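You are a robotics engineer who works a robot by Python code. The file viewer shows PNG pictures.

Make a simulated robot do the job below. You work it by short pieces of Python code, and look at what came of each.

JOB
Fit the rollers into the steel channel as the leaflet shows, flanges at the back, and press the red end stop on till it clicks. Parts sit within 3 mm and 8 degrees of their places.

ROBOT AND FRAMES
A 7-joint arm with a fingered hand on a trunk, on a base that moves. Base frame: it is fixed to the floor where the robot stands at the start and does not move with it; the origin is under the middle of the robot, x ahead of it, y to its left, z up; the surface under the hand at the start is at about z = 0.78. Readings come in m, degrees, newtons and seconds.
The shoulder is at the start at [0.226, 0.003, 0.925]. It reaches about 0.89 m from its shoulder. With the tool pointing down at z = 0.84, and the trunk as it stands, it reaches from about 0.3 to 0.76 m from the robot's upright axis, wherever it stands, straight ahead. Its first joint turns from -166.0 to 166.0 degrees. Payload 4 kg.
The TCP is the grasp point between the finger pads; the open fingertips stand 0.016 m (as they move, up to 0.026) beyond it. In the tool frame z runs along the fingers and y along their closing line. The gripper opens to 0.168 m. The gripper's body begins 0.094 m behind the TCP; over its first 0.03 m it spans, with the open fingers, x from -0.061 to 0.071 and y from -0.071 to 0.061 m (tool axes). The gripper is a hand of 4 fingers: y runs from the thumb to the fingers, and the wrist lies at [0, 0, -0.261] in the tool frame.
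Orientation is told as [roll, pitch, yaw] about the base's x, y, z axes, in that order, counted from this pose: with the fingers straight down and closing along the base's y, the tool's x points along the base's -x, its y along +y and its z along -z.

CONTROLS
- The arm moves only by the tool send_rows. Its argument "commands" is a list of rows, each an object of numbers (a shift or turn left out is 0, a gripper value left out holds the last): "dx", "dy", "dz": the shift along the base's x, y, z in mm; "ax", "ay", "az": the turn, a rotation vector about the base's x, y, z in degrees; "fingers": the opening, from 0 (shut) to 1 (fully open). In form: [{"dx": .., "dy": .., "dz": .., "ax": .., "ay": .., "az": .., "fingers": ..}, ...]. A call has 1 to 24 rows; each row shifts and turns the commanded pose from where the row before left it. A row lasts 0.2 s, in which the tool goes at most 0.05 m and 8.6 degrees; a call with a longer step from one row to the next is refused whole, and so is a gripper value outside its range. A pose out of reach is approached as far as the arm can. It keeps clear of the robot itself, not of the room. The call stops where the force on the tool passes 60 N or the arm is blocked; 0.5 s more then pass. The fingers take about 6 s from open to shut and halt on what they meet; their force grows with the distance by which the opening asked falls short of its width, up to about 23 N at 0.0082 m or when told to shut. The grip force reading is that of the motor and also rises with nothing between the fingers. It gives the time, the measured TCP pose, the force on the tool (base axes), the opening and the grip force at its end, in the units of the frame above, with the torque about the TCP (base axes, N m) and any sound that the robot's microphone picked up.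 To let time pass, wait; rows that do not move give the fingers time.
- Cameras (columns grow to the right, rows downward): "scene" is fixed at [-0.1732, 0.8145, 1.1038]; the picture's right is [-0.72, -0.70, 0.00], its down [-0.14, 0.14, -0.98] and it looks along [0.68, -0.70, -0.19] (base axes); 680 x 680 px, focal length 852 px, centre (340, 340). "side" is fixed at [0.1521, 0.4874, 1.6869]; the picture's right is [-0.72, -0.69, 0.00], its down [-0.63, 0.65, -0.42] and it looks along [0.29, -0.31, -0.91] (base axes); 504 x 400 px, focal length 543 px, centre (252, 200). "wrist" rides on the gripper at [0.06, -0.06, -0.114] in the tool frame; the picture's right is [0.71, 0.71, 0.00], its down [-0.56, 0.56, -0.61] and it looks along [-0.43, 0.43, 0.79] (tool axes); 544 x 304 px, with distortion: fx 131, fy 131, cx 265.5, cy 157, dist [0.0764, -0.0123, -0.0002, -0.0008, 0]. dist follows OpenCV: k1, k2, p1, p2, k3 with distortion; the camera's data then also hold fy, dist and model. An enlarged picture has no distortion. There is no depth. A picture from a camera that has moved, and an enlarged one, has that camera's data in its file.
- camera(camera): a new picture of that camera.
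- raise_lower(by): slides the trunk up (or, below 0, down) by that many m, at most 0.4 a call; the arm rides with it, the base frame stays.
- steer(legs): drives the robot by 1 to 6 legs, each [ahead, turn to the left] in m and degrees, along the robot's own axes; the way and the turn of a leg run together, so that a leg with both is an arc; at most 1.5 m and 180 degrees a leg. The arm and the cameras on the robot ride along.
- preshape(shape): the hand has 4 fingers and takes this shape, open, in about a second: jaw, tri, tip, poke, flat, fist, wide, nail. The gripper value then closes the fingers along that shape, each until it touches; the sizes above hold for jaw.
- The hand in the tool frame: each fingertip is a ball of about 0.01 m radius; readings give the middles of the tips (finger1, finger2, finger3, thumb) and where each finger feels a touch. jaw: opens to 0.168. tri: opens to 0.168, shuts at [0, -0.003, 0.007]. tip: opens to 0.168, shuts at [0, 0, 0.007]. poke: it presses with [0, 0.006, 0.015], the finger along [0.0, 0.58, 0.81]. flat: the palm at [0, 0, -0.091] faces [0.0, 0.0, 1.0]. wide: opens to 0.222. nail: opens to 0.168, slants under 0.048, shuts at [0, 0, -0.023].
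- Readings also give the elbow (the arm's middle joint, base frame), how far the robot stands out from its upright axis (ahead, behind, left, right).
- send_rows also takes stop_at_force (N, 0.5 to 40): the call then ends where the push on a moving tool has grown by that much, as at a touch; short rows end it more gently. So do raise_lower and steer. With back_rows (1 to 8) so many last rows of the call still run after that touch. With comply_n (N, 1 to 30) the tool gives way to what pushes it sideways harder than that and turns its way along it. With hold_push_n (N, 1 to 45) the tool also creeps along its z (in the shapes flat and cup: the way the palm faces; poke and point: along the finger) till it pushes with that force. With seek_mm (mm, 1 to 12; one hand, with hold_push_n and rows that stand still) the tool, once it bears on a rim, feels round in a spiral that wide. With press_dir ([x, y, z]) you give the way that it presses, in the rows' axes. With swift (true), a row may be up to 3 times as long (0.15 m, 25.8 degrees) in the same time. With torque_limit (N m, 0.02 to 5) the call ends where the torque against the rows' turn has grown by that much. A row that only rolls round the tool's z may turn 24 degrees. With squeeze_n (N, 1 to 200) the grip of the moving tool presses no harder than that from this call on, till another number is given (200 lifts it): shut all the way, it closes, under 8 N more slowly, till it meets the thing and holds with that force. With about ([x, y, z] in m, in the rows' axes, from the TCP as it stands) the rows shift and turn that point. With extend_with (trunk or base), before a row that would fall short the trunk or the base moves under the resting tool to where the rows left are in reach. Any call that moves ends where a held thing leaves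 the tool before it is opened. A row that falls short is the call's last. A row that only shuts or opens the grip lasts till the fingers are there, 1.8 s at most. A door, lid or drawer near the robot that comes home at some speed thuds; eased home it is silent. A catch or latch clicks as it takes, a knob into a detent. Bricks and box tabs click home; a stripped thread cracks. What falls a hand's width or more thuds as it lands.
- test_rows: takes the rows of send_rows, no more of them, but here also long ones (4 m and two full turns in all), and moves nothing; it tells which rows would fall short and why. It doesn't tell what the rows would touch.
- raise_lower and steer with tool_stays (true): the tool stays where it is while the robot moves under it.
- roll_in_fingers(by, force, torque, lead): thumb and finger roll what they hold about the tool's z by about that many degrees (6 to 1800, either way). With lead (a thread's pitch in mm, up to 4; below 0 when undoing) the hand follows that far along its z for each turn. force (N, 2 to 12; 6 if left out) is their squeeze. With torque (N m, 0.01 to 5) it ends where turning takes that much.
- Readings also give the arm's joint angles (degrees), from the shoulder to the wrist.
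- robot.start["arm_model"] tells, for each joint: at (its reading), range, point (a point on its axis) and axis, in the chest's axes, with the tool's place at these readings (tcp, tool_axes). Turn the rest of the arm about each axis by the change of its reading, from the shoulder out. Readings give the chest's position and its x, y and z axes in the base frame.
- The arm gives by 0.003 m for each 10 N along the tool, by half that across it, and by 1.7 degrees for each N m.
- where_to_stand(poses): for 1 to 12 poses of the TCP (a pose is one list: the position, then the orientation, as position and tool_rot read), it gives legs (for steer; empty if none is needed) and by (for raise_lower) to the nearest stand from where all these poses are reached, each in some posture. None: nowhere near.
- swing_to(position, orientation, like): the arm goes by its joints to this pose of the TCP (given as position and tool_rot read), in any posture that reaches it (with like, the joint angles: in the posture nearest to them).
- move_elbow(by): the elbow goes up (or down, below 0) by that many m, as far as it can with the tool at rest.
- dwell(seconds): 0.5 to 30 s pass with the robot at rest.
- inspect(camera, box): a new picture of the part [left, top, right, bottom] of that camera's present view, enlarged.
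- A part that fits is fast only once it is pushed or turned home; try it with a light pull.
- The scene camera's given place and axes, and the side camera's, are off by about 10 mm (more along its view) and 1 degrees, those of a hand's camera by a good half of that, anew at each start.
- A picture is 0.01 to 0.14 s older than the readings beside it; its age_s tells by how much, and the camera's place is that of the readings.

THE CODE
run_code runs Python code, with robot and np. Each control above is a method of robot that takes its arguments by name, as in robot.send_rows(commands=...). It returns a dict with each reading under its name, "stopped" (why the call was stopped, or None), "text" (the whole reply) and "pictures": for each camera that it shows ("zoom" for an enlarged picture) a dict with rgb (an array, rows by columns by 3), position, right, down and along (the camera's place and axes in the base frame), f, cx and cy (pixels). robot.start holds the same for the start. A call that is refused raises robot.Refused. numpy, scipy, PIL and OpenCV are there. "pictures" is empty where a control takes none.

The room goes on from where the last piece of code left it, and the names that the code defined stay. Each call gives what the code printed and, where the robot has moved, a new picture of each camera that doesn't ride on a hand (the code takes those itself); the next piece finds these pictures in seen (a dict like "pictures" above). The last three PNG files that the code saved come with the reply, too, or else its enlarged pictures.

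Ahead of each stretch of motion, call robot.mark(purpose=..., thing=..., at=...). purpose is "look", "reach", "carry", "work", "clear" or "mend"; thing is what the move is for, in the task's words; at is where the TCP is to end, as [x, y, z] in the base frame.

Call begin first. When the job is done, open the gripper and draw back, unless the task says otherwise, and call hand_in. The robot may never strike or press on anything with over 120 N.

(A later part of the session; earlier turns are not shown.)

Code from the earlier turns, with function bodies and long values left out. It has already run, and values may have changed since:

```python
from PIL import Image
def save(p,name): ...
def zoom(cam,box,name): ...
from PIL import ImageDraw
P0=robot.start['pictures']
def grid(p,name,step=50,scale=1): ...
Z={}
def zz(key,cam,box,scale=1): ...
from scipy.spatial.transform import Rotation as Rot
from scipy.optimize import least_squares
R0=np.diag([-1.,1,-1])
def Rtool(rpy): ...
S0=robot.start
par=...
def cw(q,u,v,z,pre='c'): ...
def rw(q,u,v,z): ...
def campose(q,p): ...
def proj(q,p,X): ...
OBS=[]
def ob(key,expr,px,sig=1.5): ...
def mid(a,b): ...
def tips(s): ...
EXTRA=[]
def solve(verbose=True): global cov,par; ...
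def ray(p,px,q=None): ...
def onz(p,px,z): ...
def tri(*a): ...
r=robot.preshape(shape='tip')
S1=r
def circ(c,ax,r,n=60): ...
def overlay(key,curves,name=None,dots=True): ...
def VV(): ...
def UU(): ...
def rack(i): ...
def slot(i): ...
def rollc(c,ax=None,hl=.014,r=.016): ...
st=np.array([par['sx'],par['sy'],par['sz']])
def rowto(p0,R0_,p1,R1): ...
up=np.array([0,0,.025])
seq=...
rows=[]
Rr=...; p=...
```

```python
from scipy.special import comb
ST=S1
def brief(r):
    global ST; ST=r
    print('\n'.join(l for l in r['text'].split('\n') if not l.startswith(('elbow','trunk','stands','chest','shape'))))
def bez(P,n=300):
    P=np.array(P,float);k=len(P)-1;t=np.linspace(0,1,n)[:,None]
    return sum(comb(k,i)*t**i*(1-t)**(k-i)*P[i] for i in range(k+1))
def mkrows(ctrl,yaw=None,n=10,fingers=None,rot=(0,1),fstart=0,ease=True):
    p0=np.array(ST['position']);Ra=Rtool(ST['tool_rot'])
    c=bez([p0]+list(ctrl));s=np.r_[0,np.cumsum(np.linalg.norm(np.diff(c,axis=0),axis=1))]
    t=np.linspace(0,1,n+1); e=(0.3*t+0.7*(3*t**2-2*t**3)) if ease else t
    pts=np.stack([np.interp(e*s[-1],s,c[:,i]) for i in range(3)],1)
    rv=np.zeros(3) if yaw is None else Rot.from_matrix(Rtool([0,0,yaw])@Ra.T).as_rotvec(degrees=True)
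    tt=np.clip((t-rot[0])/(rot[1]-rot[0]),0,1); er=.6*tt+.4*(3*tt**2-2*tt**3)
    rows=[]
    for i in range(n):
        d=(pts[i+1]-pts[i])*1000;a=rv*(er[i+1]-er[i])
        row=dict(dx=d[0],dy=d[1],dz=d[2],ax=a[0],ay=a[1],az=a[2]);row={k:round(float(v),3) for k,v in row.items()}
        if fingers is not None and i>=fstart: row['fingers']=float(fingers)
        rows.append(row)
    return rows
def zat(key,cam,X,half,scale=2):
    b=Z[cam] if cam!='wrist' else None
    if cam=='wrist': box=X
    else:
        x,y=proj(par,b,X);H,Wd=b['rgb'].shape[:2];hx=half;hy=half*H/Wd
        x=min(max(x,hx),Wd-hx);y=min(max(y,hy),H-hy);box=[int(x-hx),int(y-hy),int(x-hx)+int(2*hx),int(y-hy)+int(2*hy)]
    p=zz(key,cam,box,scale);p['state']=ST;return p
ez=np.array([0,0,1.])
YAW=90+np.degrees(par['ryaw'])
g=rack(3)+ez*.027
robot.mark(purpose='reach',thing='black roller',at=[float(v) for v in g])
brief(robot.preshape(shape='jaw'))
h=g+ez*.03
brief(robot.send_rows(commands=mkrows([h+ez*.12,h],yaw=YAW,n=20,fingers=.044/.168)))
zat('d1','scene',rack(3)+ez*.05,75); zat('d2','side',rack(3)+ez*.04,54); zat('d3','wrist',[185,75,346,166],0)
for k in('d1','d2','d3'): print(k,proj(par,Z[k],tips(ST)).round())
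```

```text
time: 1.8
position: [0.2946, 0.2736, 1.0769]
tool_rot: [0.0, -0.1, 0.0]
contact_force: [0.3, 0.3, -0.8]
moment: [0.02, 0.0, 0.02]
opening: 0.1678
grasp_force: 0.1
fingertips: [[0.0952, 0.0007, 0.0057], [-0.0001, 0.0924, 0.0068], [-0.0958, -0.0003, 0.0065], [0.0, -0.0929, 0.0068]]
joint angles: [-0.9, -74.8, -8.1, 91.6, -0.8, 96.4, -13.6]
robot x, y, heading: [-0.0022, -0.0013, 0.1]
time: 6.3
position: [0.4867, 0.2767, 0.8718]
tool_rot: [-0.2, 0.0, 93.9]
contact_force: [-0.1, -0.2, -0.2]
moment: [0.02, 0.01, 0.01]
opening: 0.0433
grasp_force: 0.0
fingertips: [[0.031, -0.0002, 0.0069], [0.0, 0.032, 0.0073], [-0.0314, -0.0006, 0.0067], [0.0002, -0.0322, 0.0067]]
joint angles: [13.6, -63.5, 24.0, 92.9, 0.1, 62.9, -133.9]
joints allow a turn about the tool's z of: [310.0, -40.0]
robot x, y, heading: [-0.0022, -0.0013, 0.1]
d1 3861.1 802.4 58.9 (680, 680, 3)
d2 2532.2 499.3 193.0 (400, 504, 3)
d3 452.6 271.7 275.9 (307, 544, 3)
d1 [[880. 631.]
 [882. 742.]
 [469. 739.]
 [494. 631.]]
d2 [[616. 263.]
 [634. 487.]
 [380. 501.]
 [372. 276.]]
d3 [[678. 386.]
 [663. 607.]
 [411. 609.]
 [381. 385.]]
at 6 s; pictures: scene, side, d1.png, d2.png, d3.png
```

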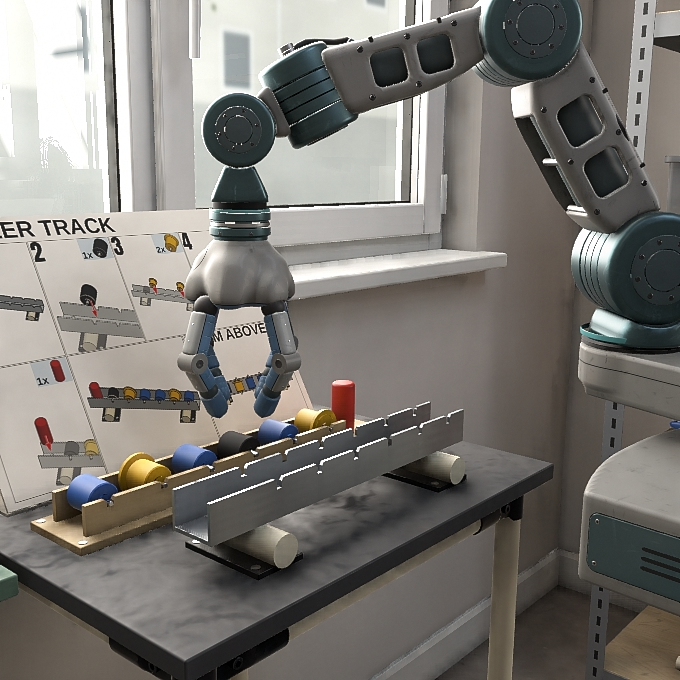

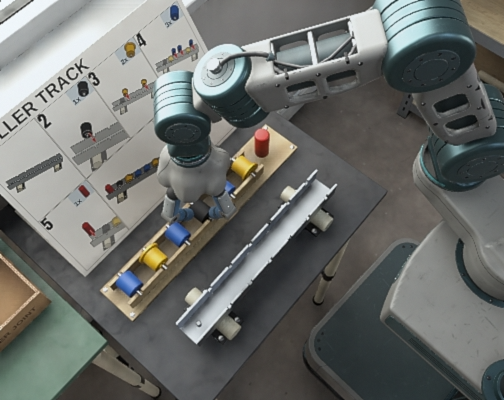

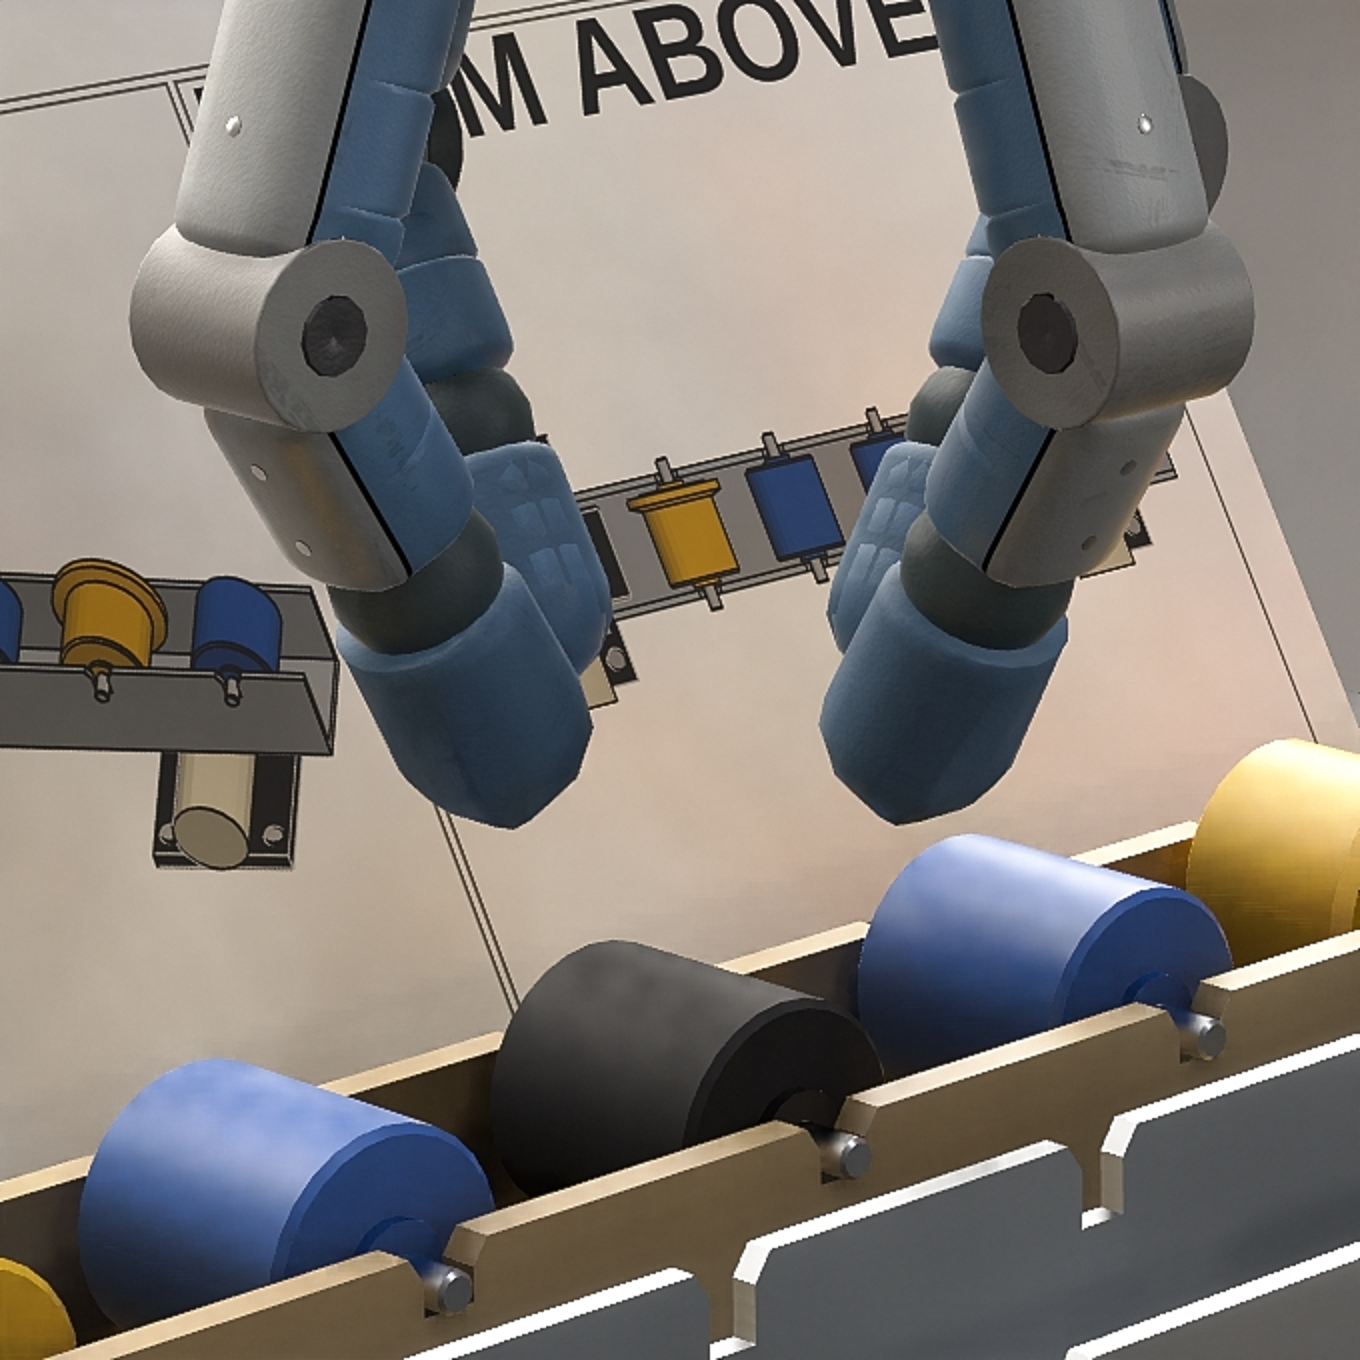

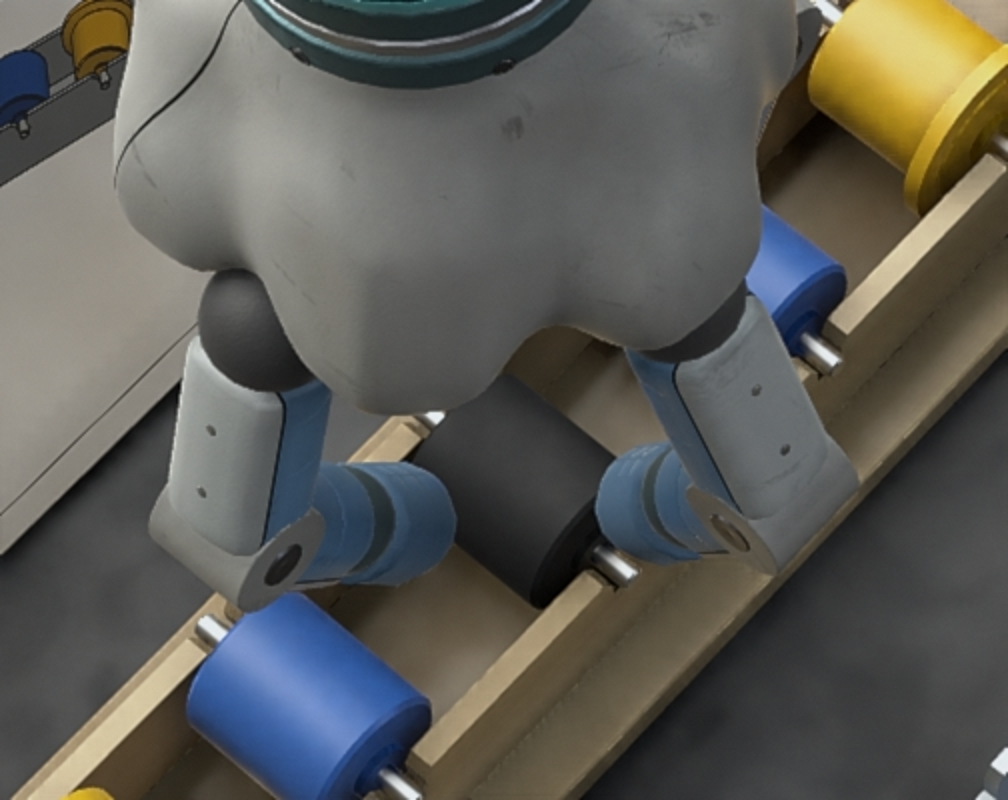

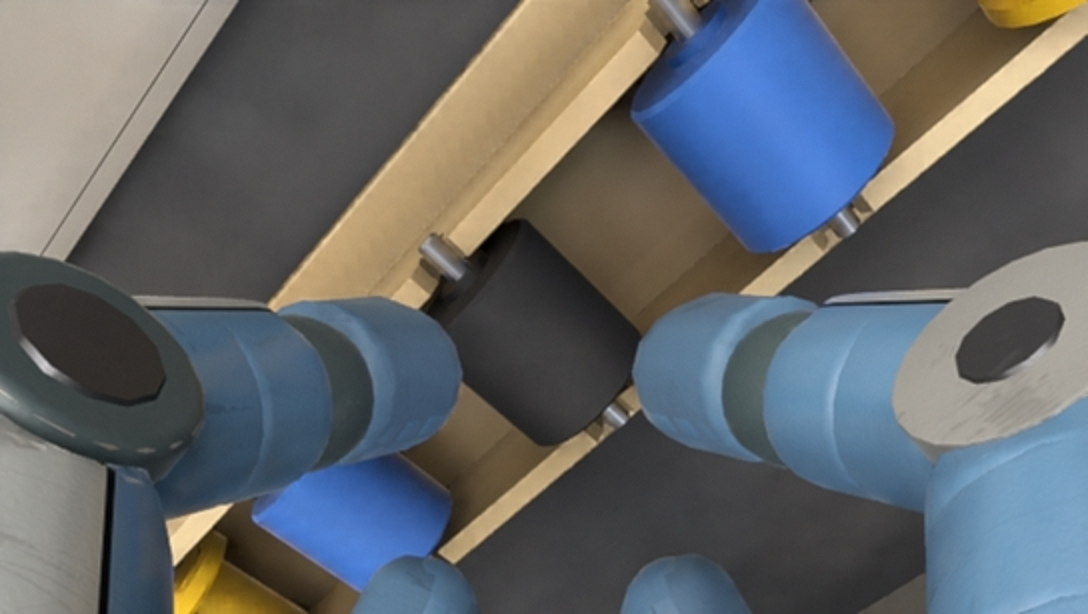

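```python
S2=ST
zat('d4','wrist',[110,10,430,190],0); zat('d5','wrist',[205,130,366,221],0); zat('d6','side',slot(4),50);
```

```text
d4 236.3 264.5 247.9 (307, 544, 3)
d5 448.6 207.9 91.9 (307, 544, 3)
d6 2734.8 25.2 152.1 (400, 504, 3)
at 6 s; pictures: d4.png, d5.png, d6.png
```

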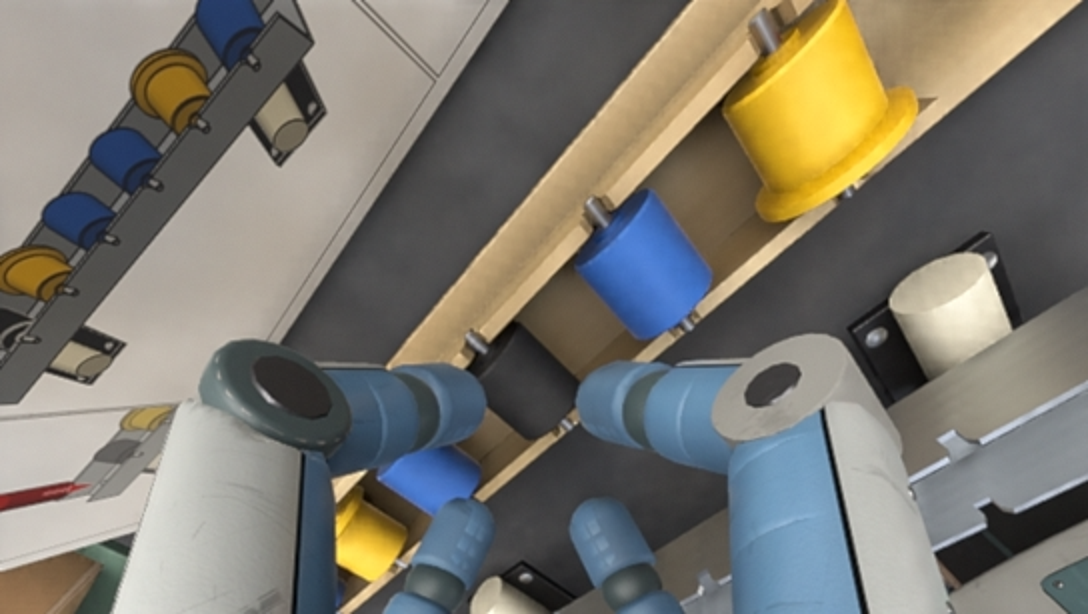

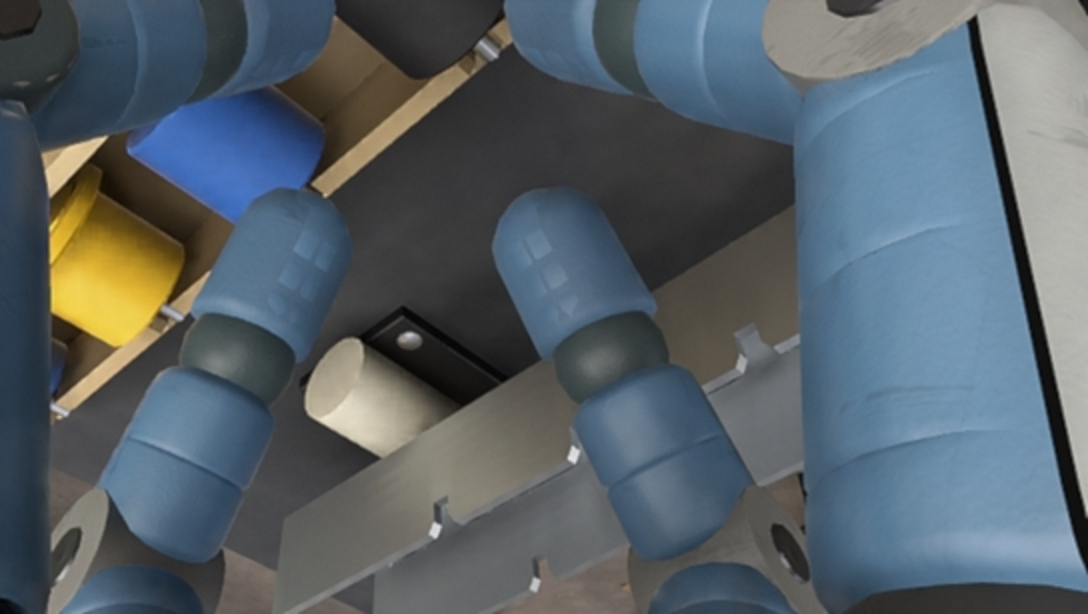

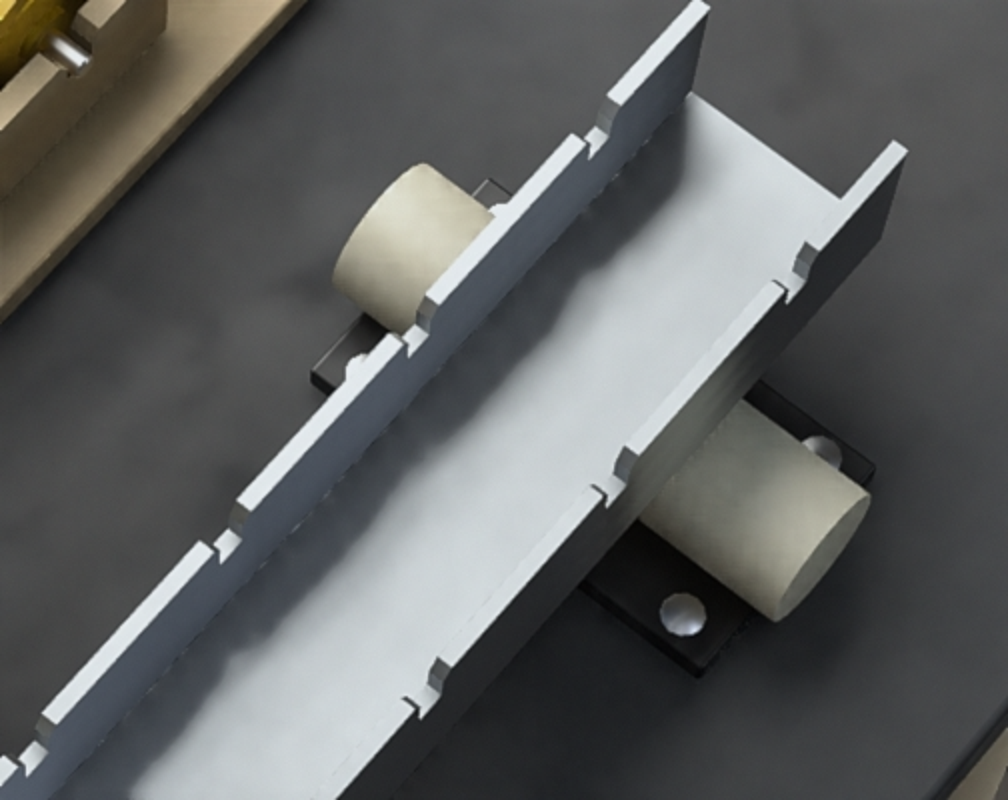

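```python
def TP(key,x,y,z):
    s=Z[key]['state']; return np.array(s['position'])+Rtool(s['tool_rot'])@np.array([x,y,z])
par.update(kw=.012,kr=.06,kz=-.04,kr0=.08,kz0=-.04,s1r=.07,s1z=-.06,s2r=.065,s2z=-.075,m1r=.06,m1z=-.025,m2r=.055,m2z=-.015,
  t1r=.08,t1z=-.06,t2r=.07,t2z=-.075,n1r=.09,n1z=-.035,n2r=.09,n2z=-.025,kr1=.085,kz1=-.05)
def hob(key,e,px,sig=3): ob(key,"G['TP']('%s',%s)"%(key,e),px,sig)
hob('d1','-kr,kw,kz',(335,335));hob('d1','-kw,kr,kz',(1046,333));hob('d2','-kr,kw,kz',(283,564),2);hob('d2','-kw,kr,kz',(731,532),2)
hob('d1','-s1r,0,s1z',(233,126));hob('d1','0,s1r,s1z',(1145,124));hob('d2','-s1r,0,s1z',(202,492),2);hob('d2','0,s1r,s1z',(785,450),2)
hob('d2','-s2r,0,s2z',(211,430),2);hob('d2','0,s2r,s2z',(756,389),2)
hob('d1','-m1r,0,m1z',(258,472));hob('d1','0,m1r,m1z',(1128,467));hob('d1','-m2r,0,m2z',(303,548));hob('d1','0,m2r,m2z',(1089,543))
hob('d3','kr,-kw,kz',(1009,338),5);hob('d5','-kr,-kw,kz',(65,556),4);hob('d5','kw,kr,kz',(791,552),4)
hob('a5','kw,kr0,kz0',(320,175));hob('a5','kr0,kw,kz0',(1060,182));hob('b5','kw,kr0,kz0',(314,517));hob('b4','-kr0,kw,kz0',(364,541));hob('w1','kr0,-kw,kz0',(1008,324),4)
hob('b5','0,t1r,t1z',(258,382));hob('b5','0,t2r,t2z',(316,284));hob('b4','-t1r,0,t1z',(435,411));hob('b4','-t2r,0,t2z',(490,403));hob('a5','t1r,0,t1z',(1105,8))
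hob('b5','0,n1r,n1z',(169,561));hob('b5','0,n2r,n2z',(152,607));hob('a5','0,n1r,n1z',(183,250));hob('a5','0,n2r,n2z',(166,336));hob('a5','n1r,0,n1z',(1194,263));hob('a5','n2r,0,n2z',(1211,349))
for e,px in [('C(L,-W,zt)',(908,151)),('C(L,-W+t,zt)',(894,141)),('C(L,W-t,zt)',(710,8)),('C(L,-W,zb)',(882,238)),('C(u0+5*pitch,-W,zn)',(797,292)),('C(u0+4*pitch,-W,zn)',(617,495)),('C(u0+3*pitch,-W,zn)',(430,707)),('C(u0+3*pitch,W-t,zn)',(232,550)),('C(u0+4*pitch,W-t,zn)',(419,345)),('C(u0+5*pitch,W-t,zn)',(599,148)),('K(ru0+5*rp,d5-ah,rza)',(84,65))]: ob('d6',e,px)
ob('d3','K(ru0+3*rp,d3+ah,rza)',(430,246),3);ob('d3','K(ru0+3*rp,d3-ah,rza)',(620,418),3);ob('d3','K(ru0+4*rp,d4-ah,rza)',(848,228),3)
ob('d4','K(ru0+4*rp,d4+ah,rza)',(592,204),3);ob('d4','K(ru0+5*rp,d5+ah,rza)',(759,19),3)
ob('d5','K(ru0+rp,d1-ah,rza)',(180,317),3);ob('d5','K(ru0,d0-ah,rza)',(66,412),3);ob('d5','C(0,W,zb)',(284,518),3)
solve()
print(rack(3),slot(0),ST['position'])
for k in('d1','d2','d3','d5'): print(k,proj(par,Z[k],tips(ST)).round())
def ball(key,c,r=.01):
    o,_=campose(par,Z[key]); return circ(c,c-o,r)
overlay('d1',[ball('d1',c) for c in tips(ST)]+rollc(rack(3),hl=.0152)); overlay('d5',[ball('d5',c) for c in tips(ST)])
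```

```text
a1 K(ru0+rp,d1-ah,rza) [-4.9  1.2]
b1 C(0,-W,zb) [0.4 3.4]
b3 K(ru0+2*rp,d2+ah,rza) [ 1.8 -3.4]
b4 K(ru0+5*rp,d5+ah,rza) [ 2.  -3.2]
w4 K(ru0+3*rp,d3-ah,rza) [4. 0.]
w1 G['TP']('w1',kr0,-kw,kz0) [10.6  1. ]
rms 0.6563132135703543
cx 0.3464±0.0003; cy 0.4421±0.0003; cyaw 0.0642±0.0015; W 0.0230±0.0001; t 0.0029±0.0001; zt 0.8486±0.0034; zb 0.8137±0.0034; L 0.3550±0.0005; u0 0.0750±0.0002; pitch 0.0500±0.0001; zn 0.8397±0.0034; up 0.0251±0.0002; zp 0.8316±0.0035; rx 0.4796±0.0003; ry 0.4756±0.0003; ryaw 0.0636±0.0018; rW 0.0259±0.0001; rt 0.0047±0.0002; rzt 0.8177±0.0034; rzb 0.7899±0.0034; rL 0.3399±0.0006; ru0 0.0249±0.0002; rp 0.0581±0.0001; rza 0.8131±0.0034; ah 0.0273±0.0001; d0 0.0002±0.0002; d1 0.0003±0.0003; d2 0.0004±0.0003; d3 0.0002±0.0003; d4 0.0001±0.0003; d5 0.0004±0.0003; sx 0.5099±0.0005; sy 0.1036±0.0005; sz 0.8511±0.0034; su -0.0080±0.0001; sv 0.0330±0.0002; ssz 0.7905±0.0034; scenex 0.0040±0.0010; sceney 0.0030±0.0033; scenez 0.0043±0.0013; scenea -0.0032±0.0010; sceneb -0.0022±0.0014; scenec -0.0106±0.0009; sidex -0.0022±0.0007; sidey -0.0005±0.0016; sidez -0.0040±0.0032; sidea 0.0024±0.0010; sideb -0.0084±0.0009; sidec -0.0055±0.0014; wristx -0.0022±0.0003; wristy 0.0016±0.0021; wristz 0.0015±0.0027; wrista -0.0069±0.0009; wristb 0.0011±0.0011; wristc 0.0094±0.0016; kw 0.0108±0.0002; kr 0.0633±0.0002; kz -0.0455±0.0034; kr0 0.0762±0.0003; kz0 -0.0515±0.0034; s1r 0.0673±0.0002; s1z -0.0667±0.0034; s2r 0.0619±0.0003; s2z -0.0819±0.0034; m1r 0.0649±0.0003; m1z -0.0291±0.0034; m2r 0.0591±0.0003; m2z -0.0197±0.0034; t1r 0.0744±0.0003; t1z -0.0734±0.0034; t2r 0.0653±0.0003; t2z -0.0865±0.0034; n1r 0.0896±0.0003; n1z -0.0420±0.0034; n2r 0.0926±0.0003; n2z -0.0315±0.0034; kr1 0.1001±0.0000; kz1 -0.0774±0.0000
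[0.4925 0.2769 0.8131] [0.3512 0.3672 0.8422] [0.4867, 0.2767, 0.8718]
d1 [[910. 627.]
 [913. 737.]
 [500. 734.]
 [524. 626.]]
d2 [[636. 278.]
 [653. 502.]
 [399. 516.]
 [392. 291.]]
d3 [[698. 376.]
 [678. 601.]
 [424. 602.]
 [396. 374.]]
d5 [[569.   9.]
 [549. 232.]
 [297. 233.]
 [270.   8.]]
at 6 s; pictures: d1o.png, d5o.png
```

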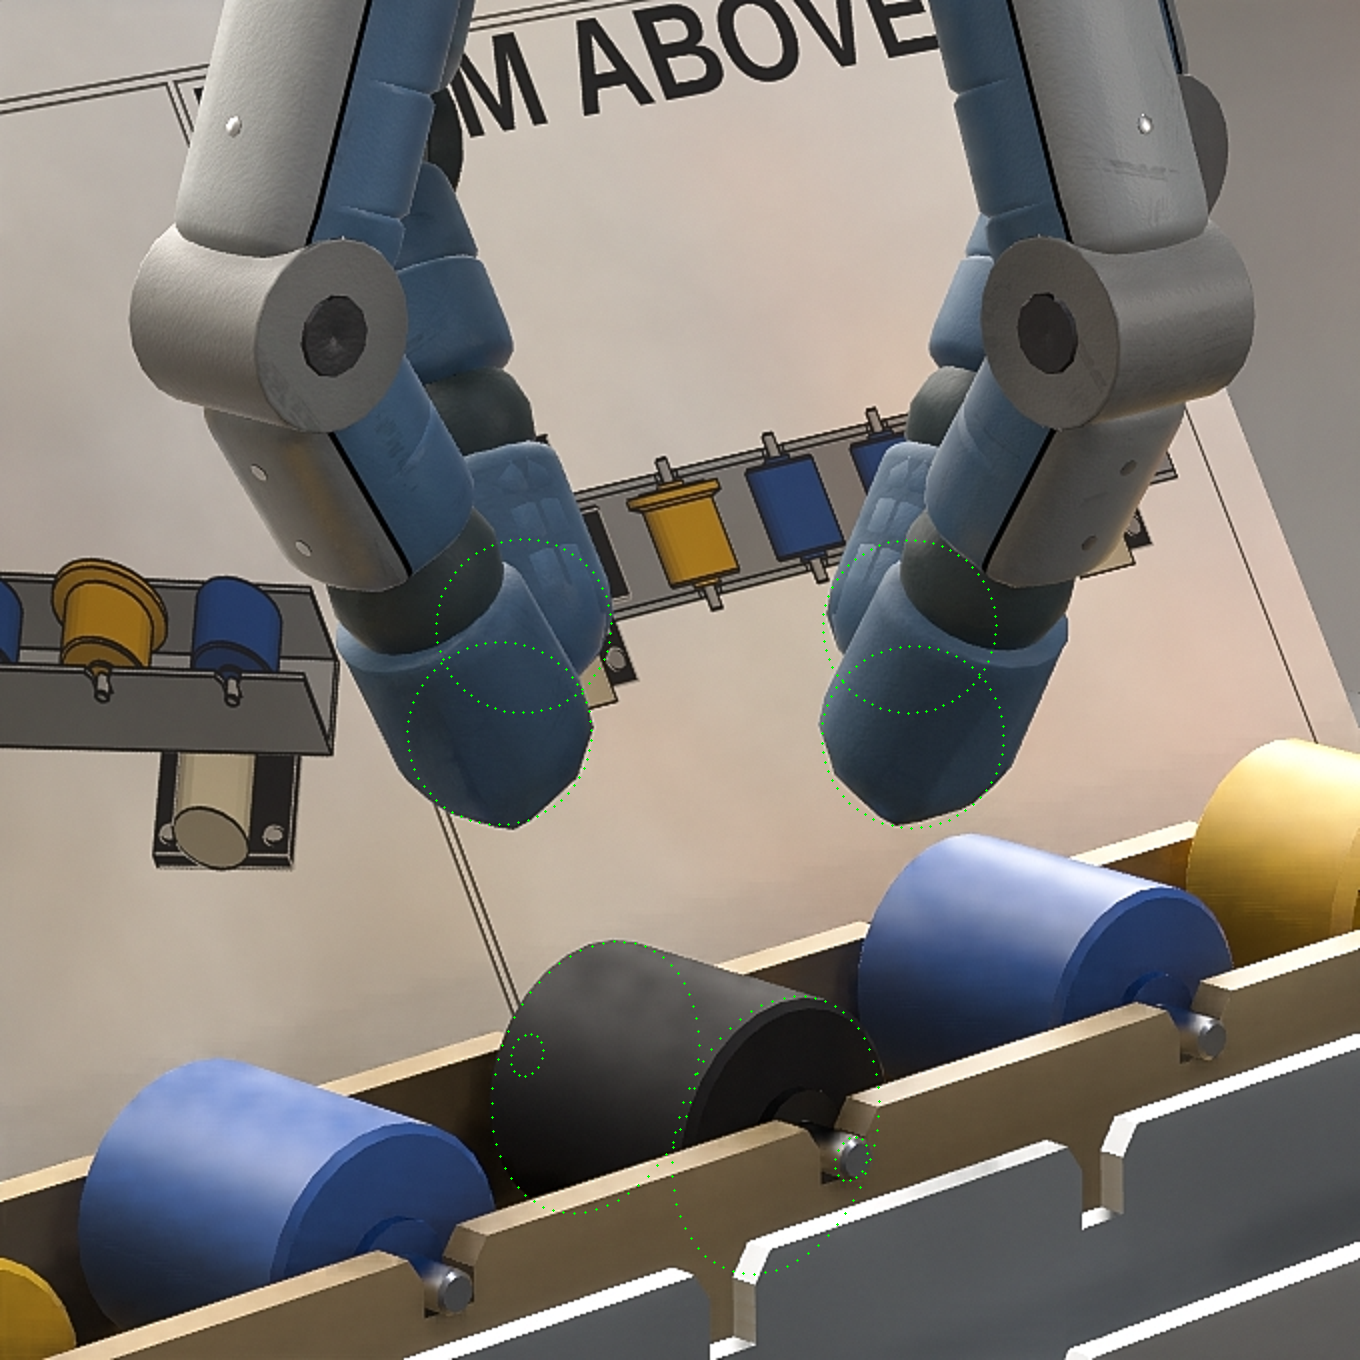

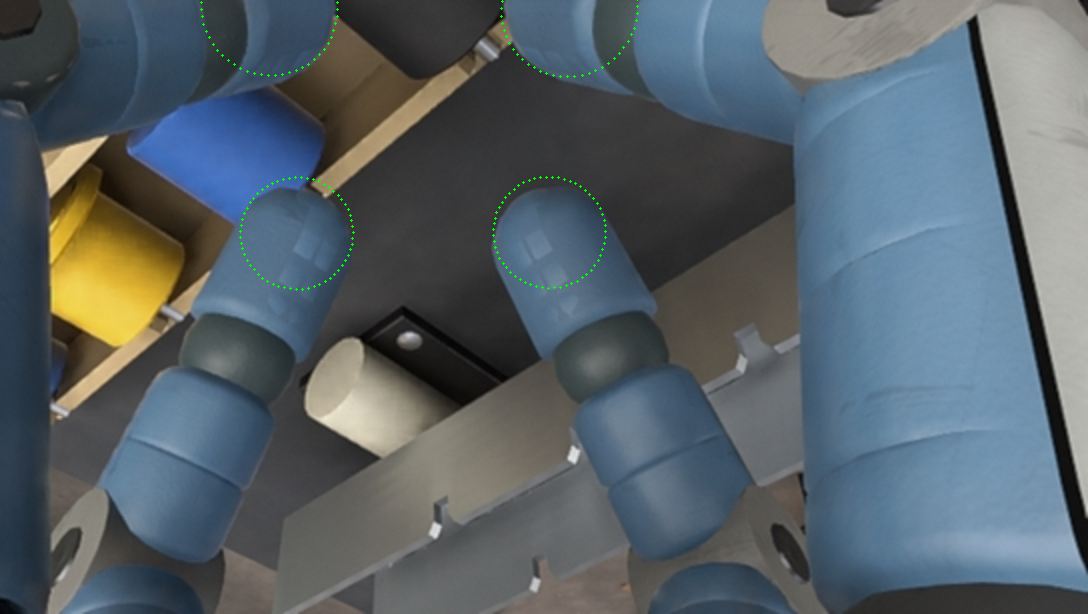

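```python
YAW=90+np.degrees((par['ryaw']+par['cyaw'])/2)
GH=.0197
g=rack(3)+ez*GH
robot.mark(purpose='reach',thing='black roller',at=[float(v) for v in g])
brief(robot.send_rows(commands=mkrows([g+ez*.025,g+ez*.015,g],yaw=YAW,n=8,ease=False),stop_at_force=3))
print(g)
zat('e1','scene',rack(3)+ez*.02,57); zat('e3','wrist',[215,95,316,186],0)
```

```text
time: 8.5
position: [0.4928, 0.2763, 0.8329]
tool_rot: [-0.2, 0.0, 93.2]
contact_force: [-0.6, -0.1, 0.2]
moment: [0.02, 0.0, 0.0]
opening: 0.0433
grasp_force: 0.2
fingertips: [[0.031, -0.0002, 0.0069], [0.0, 0.032, 0.0073], [-0.0314, -0.0006, 0.0067], [0.0002, -0.0322, 0.0067]]
joint angles: [13.8, -63.2, 28.3, 94.4, 0.0, 57.2, -133.7]
joints allow a turn about the tool's z of: [310.0, -40.0]
robot x, y, heading: [-0.0022, -0.0013, 0.1]
[0.4925 0.2769 0.8328]
e1 5080.4 948.4 -196.8 (680, 680, 3)
e3 447.4 271.7 208.4 (307, 544, 3)
at 8 s; pictures: scene, side, e1.png, e3.png
```

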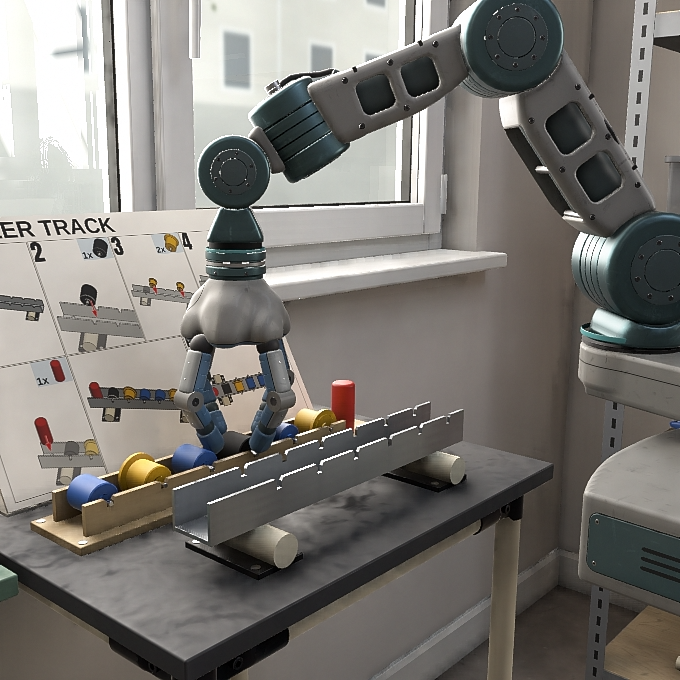

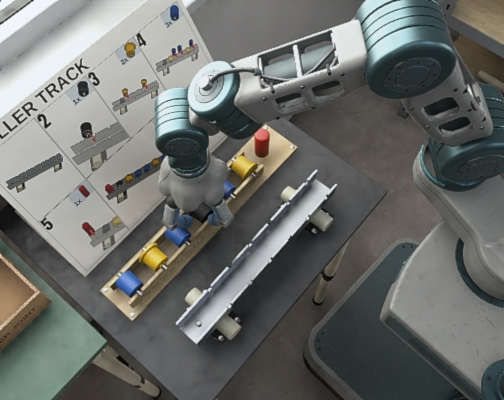

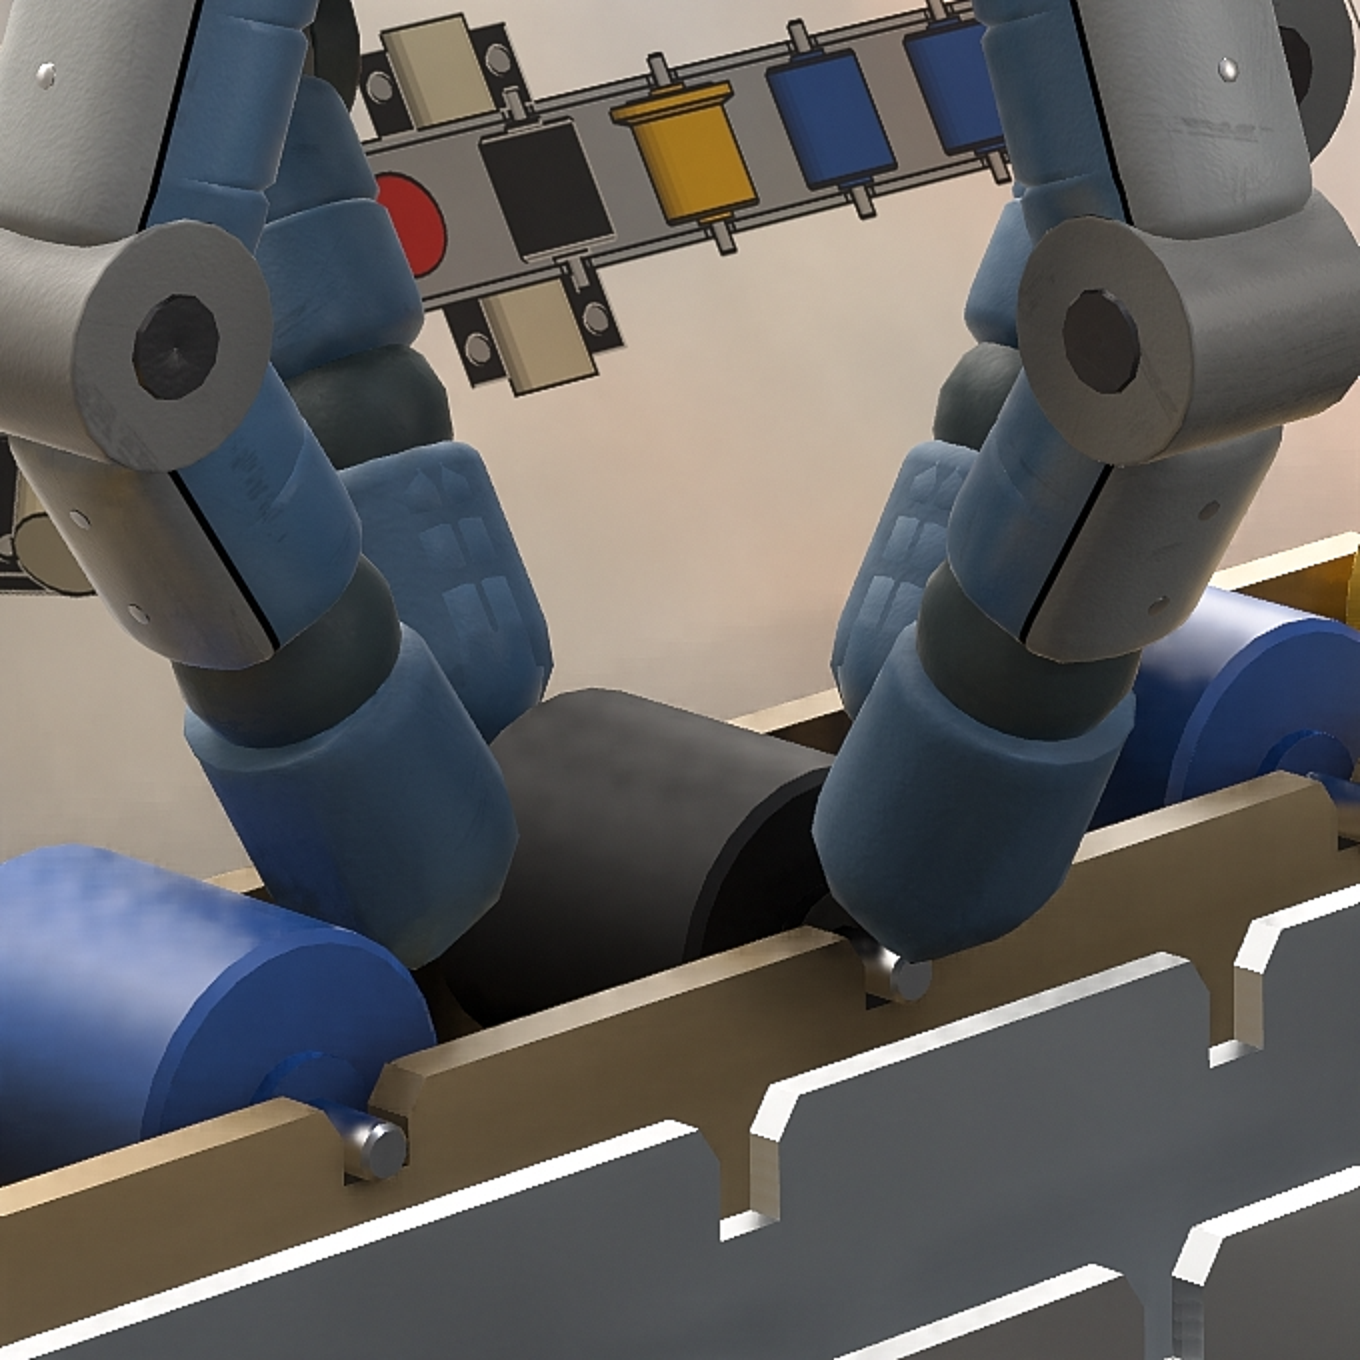

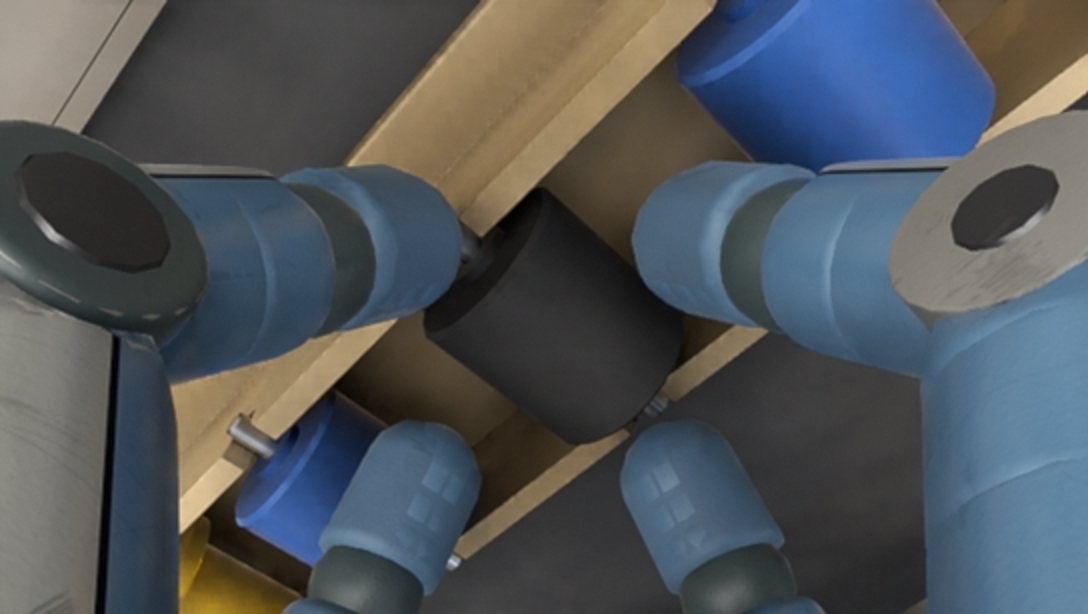

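```python
hob('e1','-kr,kw,kz',(176,347));hob('e1','-kw,kr,kz',(1099,342));hob('e1','-s1r,0,s1z',(45,75));hob('e1','0,s1r,s1z',(1228,70))
hob('e1','-m1r,0,m1z',(79,518));hob('e1','0,m1r,m1z',(1209,510));hob('e1','-m2r,0,m2z',(139,613));hob('e1','0,m2r,m2z',(1158,605))
ob('e1','K(ru0+3*rp,d3-ah,rza)',(914,982),3);ob('e1','K(ru0+2*rp,d2-ah,rza)',(386,1153),3)
ob('e3','K(ru0+2*rp,d2+ah,rza)',(236,424),3);ob('e3','K(ru0+3*rp,d3-ah,rza)',(661,408),3);ob('e3','K(ru0+2*rp,d2-ah,rza)',(456,565),3)
solve(False); print(rack(3),slot(0))
overlay('e1',[ball('e1',c) for c in tips(ST)]+rollc(rack(3),hl=.0152)); overlay('e3',[ball('e3',c) for c in tips(ST)]+rollc(rack(3),hl=.0152))
```

```text
rms 0.7841579722404185
[0.4919 0.2767 0.8133] [0.3509 0.3671 0.8424]
at 8 s; pictures: e1o.png, e3o.png
```

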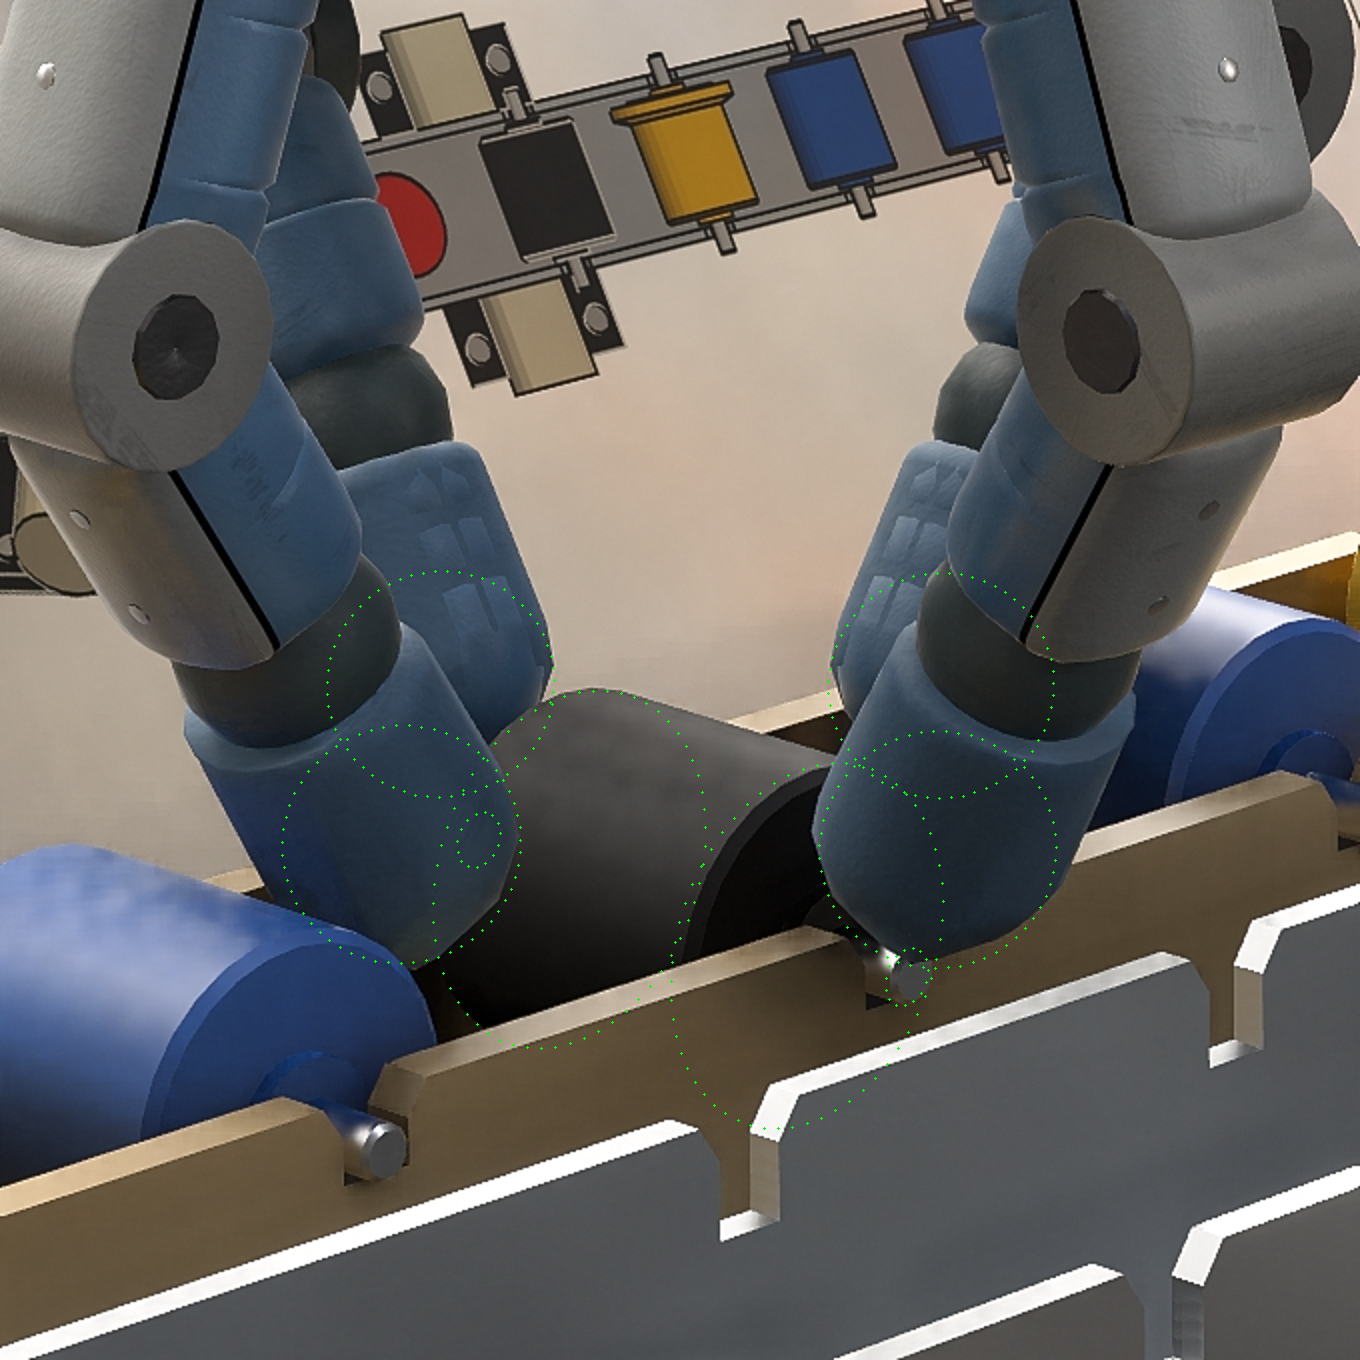

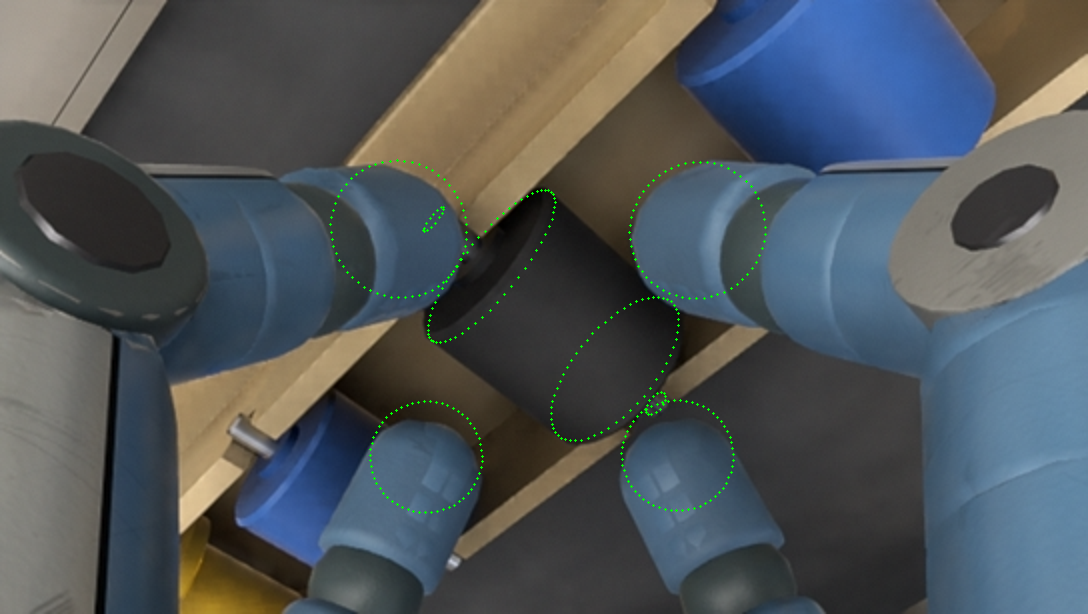

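```python
brief(robot.send_rows(commands=[dict(dx=-.7,dy=.4,dz=.7,fingers=.0275/.168),dict(fingers=.0275/.168),{},{},{}]))
zat('f1','scene',rack(3)+ez*.02,57); zat('f3','wrist',[215,95,316,186],0)
```

```text
time: 10.0
position: [0.4916, 0.2772, 0.8335]
tool_rot: [-0.2, 0.0, 93.2]
contact_force: [1.2, -0.4, 0.3]
mean force: [1.16, 0.17, -0.31]
moment: [0.0, 0.0, 0.02]
opening: 0.0303
grasp_force: 8.0
fingertips: [[0.0148, 0.0004, 0.0026], [-0.0001, 0.0245, 0.0073], [-0.015, -0.0009, 0.0019], [0.0002, -0.0257, 0.0067]]
touch: [[0.0104, 0.0, 0.0097], [-0.0025, 0.0239, 0.0153], [-0.0096, -0.0002, 0.0092], [0.0036, -0.0253, 0.0158]]
joint angles: [13.9, -63.3, 28.2, 94.6, 0.0, 57.2, -133.7]
joints allow a turn about the tool's z of: [310.0, -40.0]
robot x, y, heading: [-0.0022, -0.0013, 0.1]
f1 5080.4 948.4 -196.8 (680, 680, 3)
f3 447.4 271.7 208.4 (307, 544, 3)
at 10 s; pictures: scene, side, f1.png, f3.png
```

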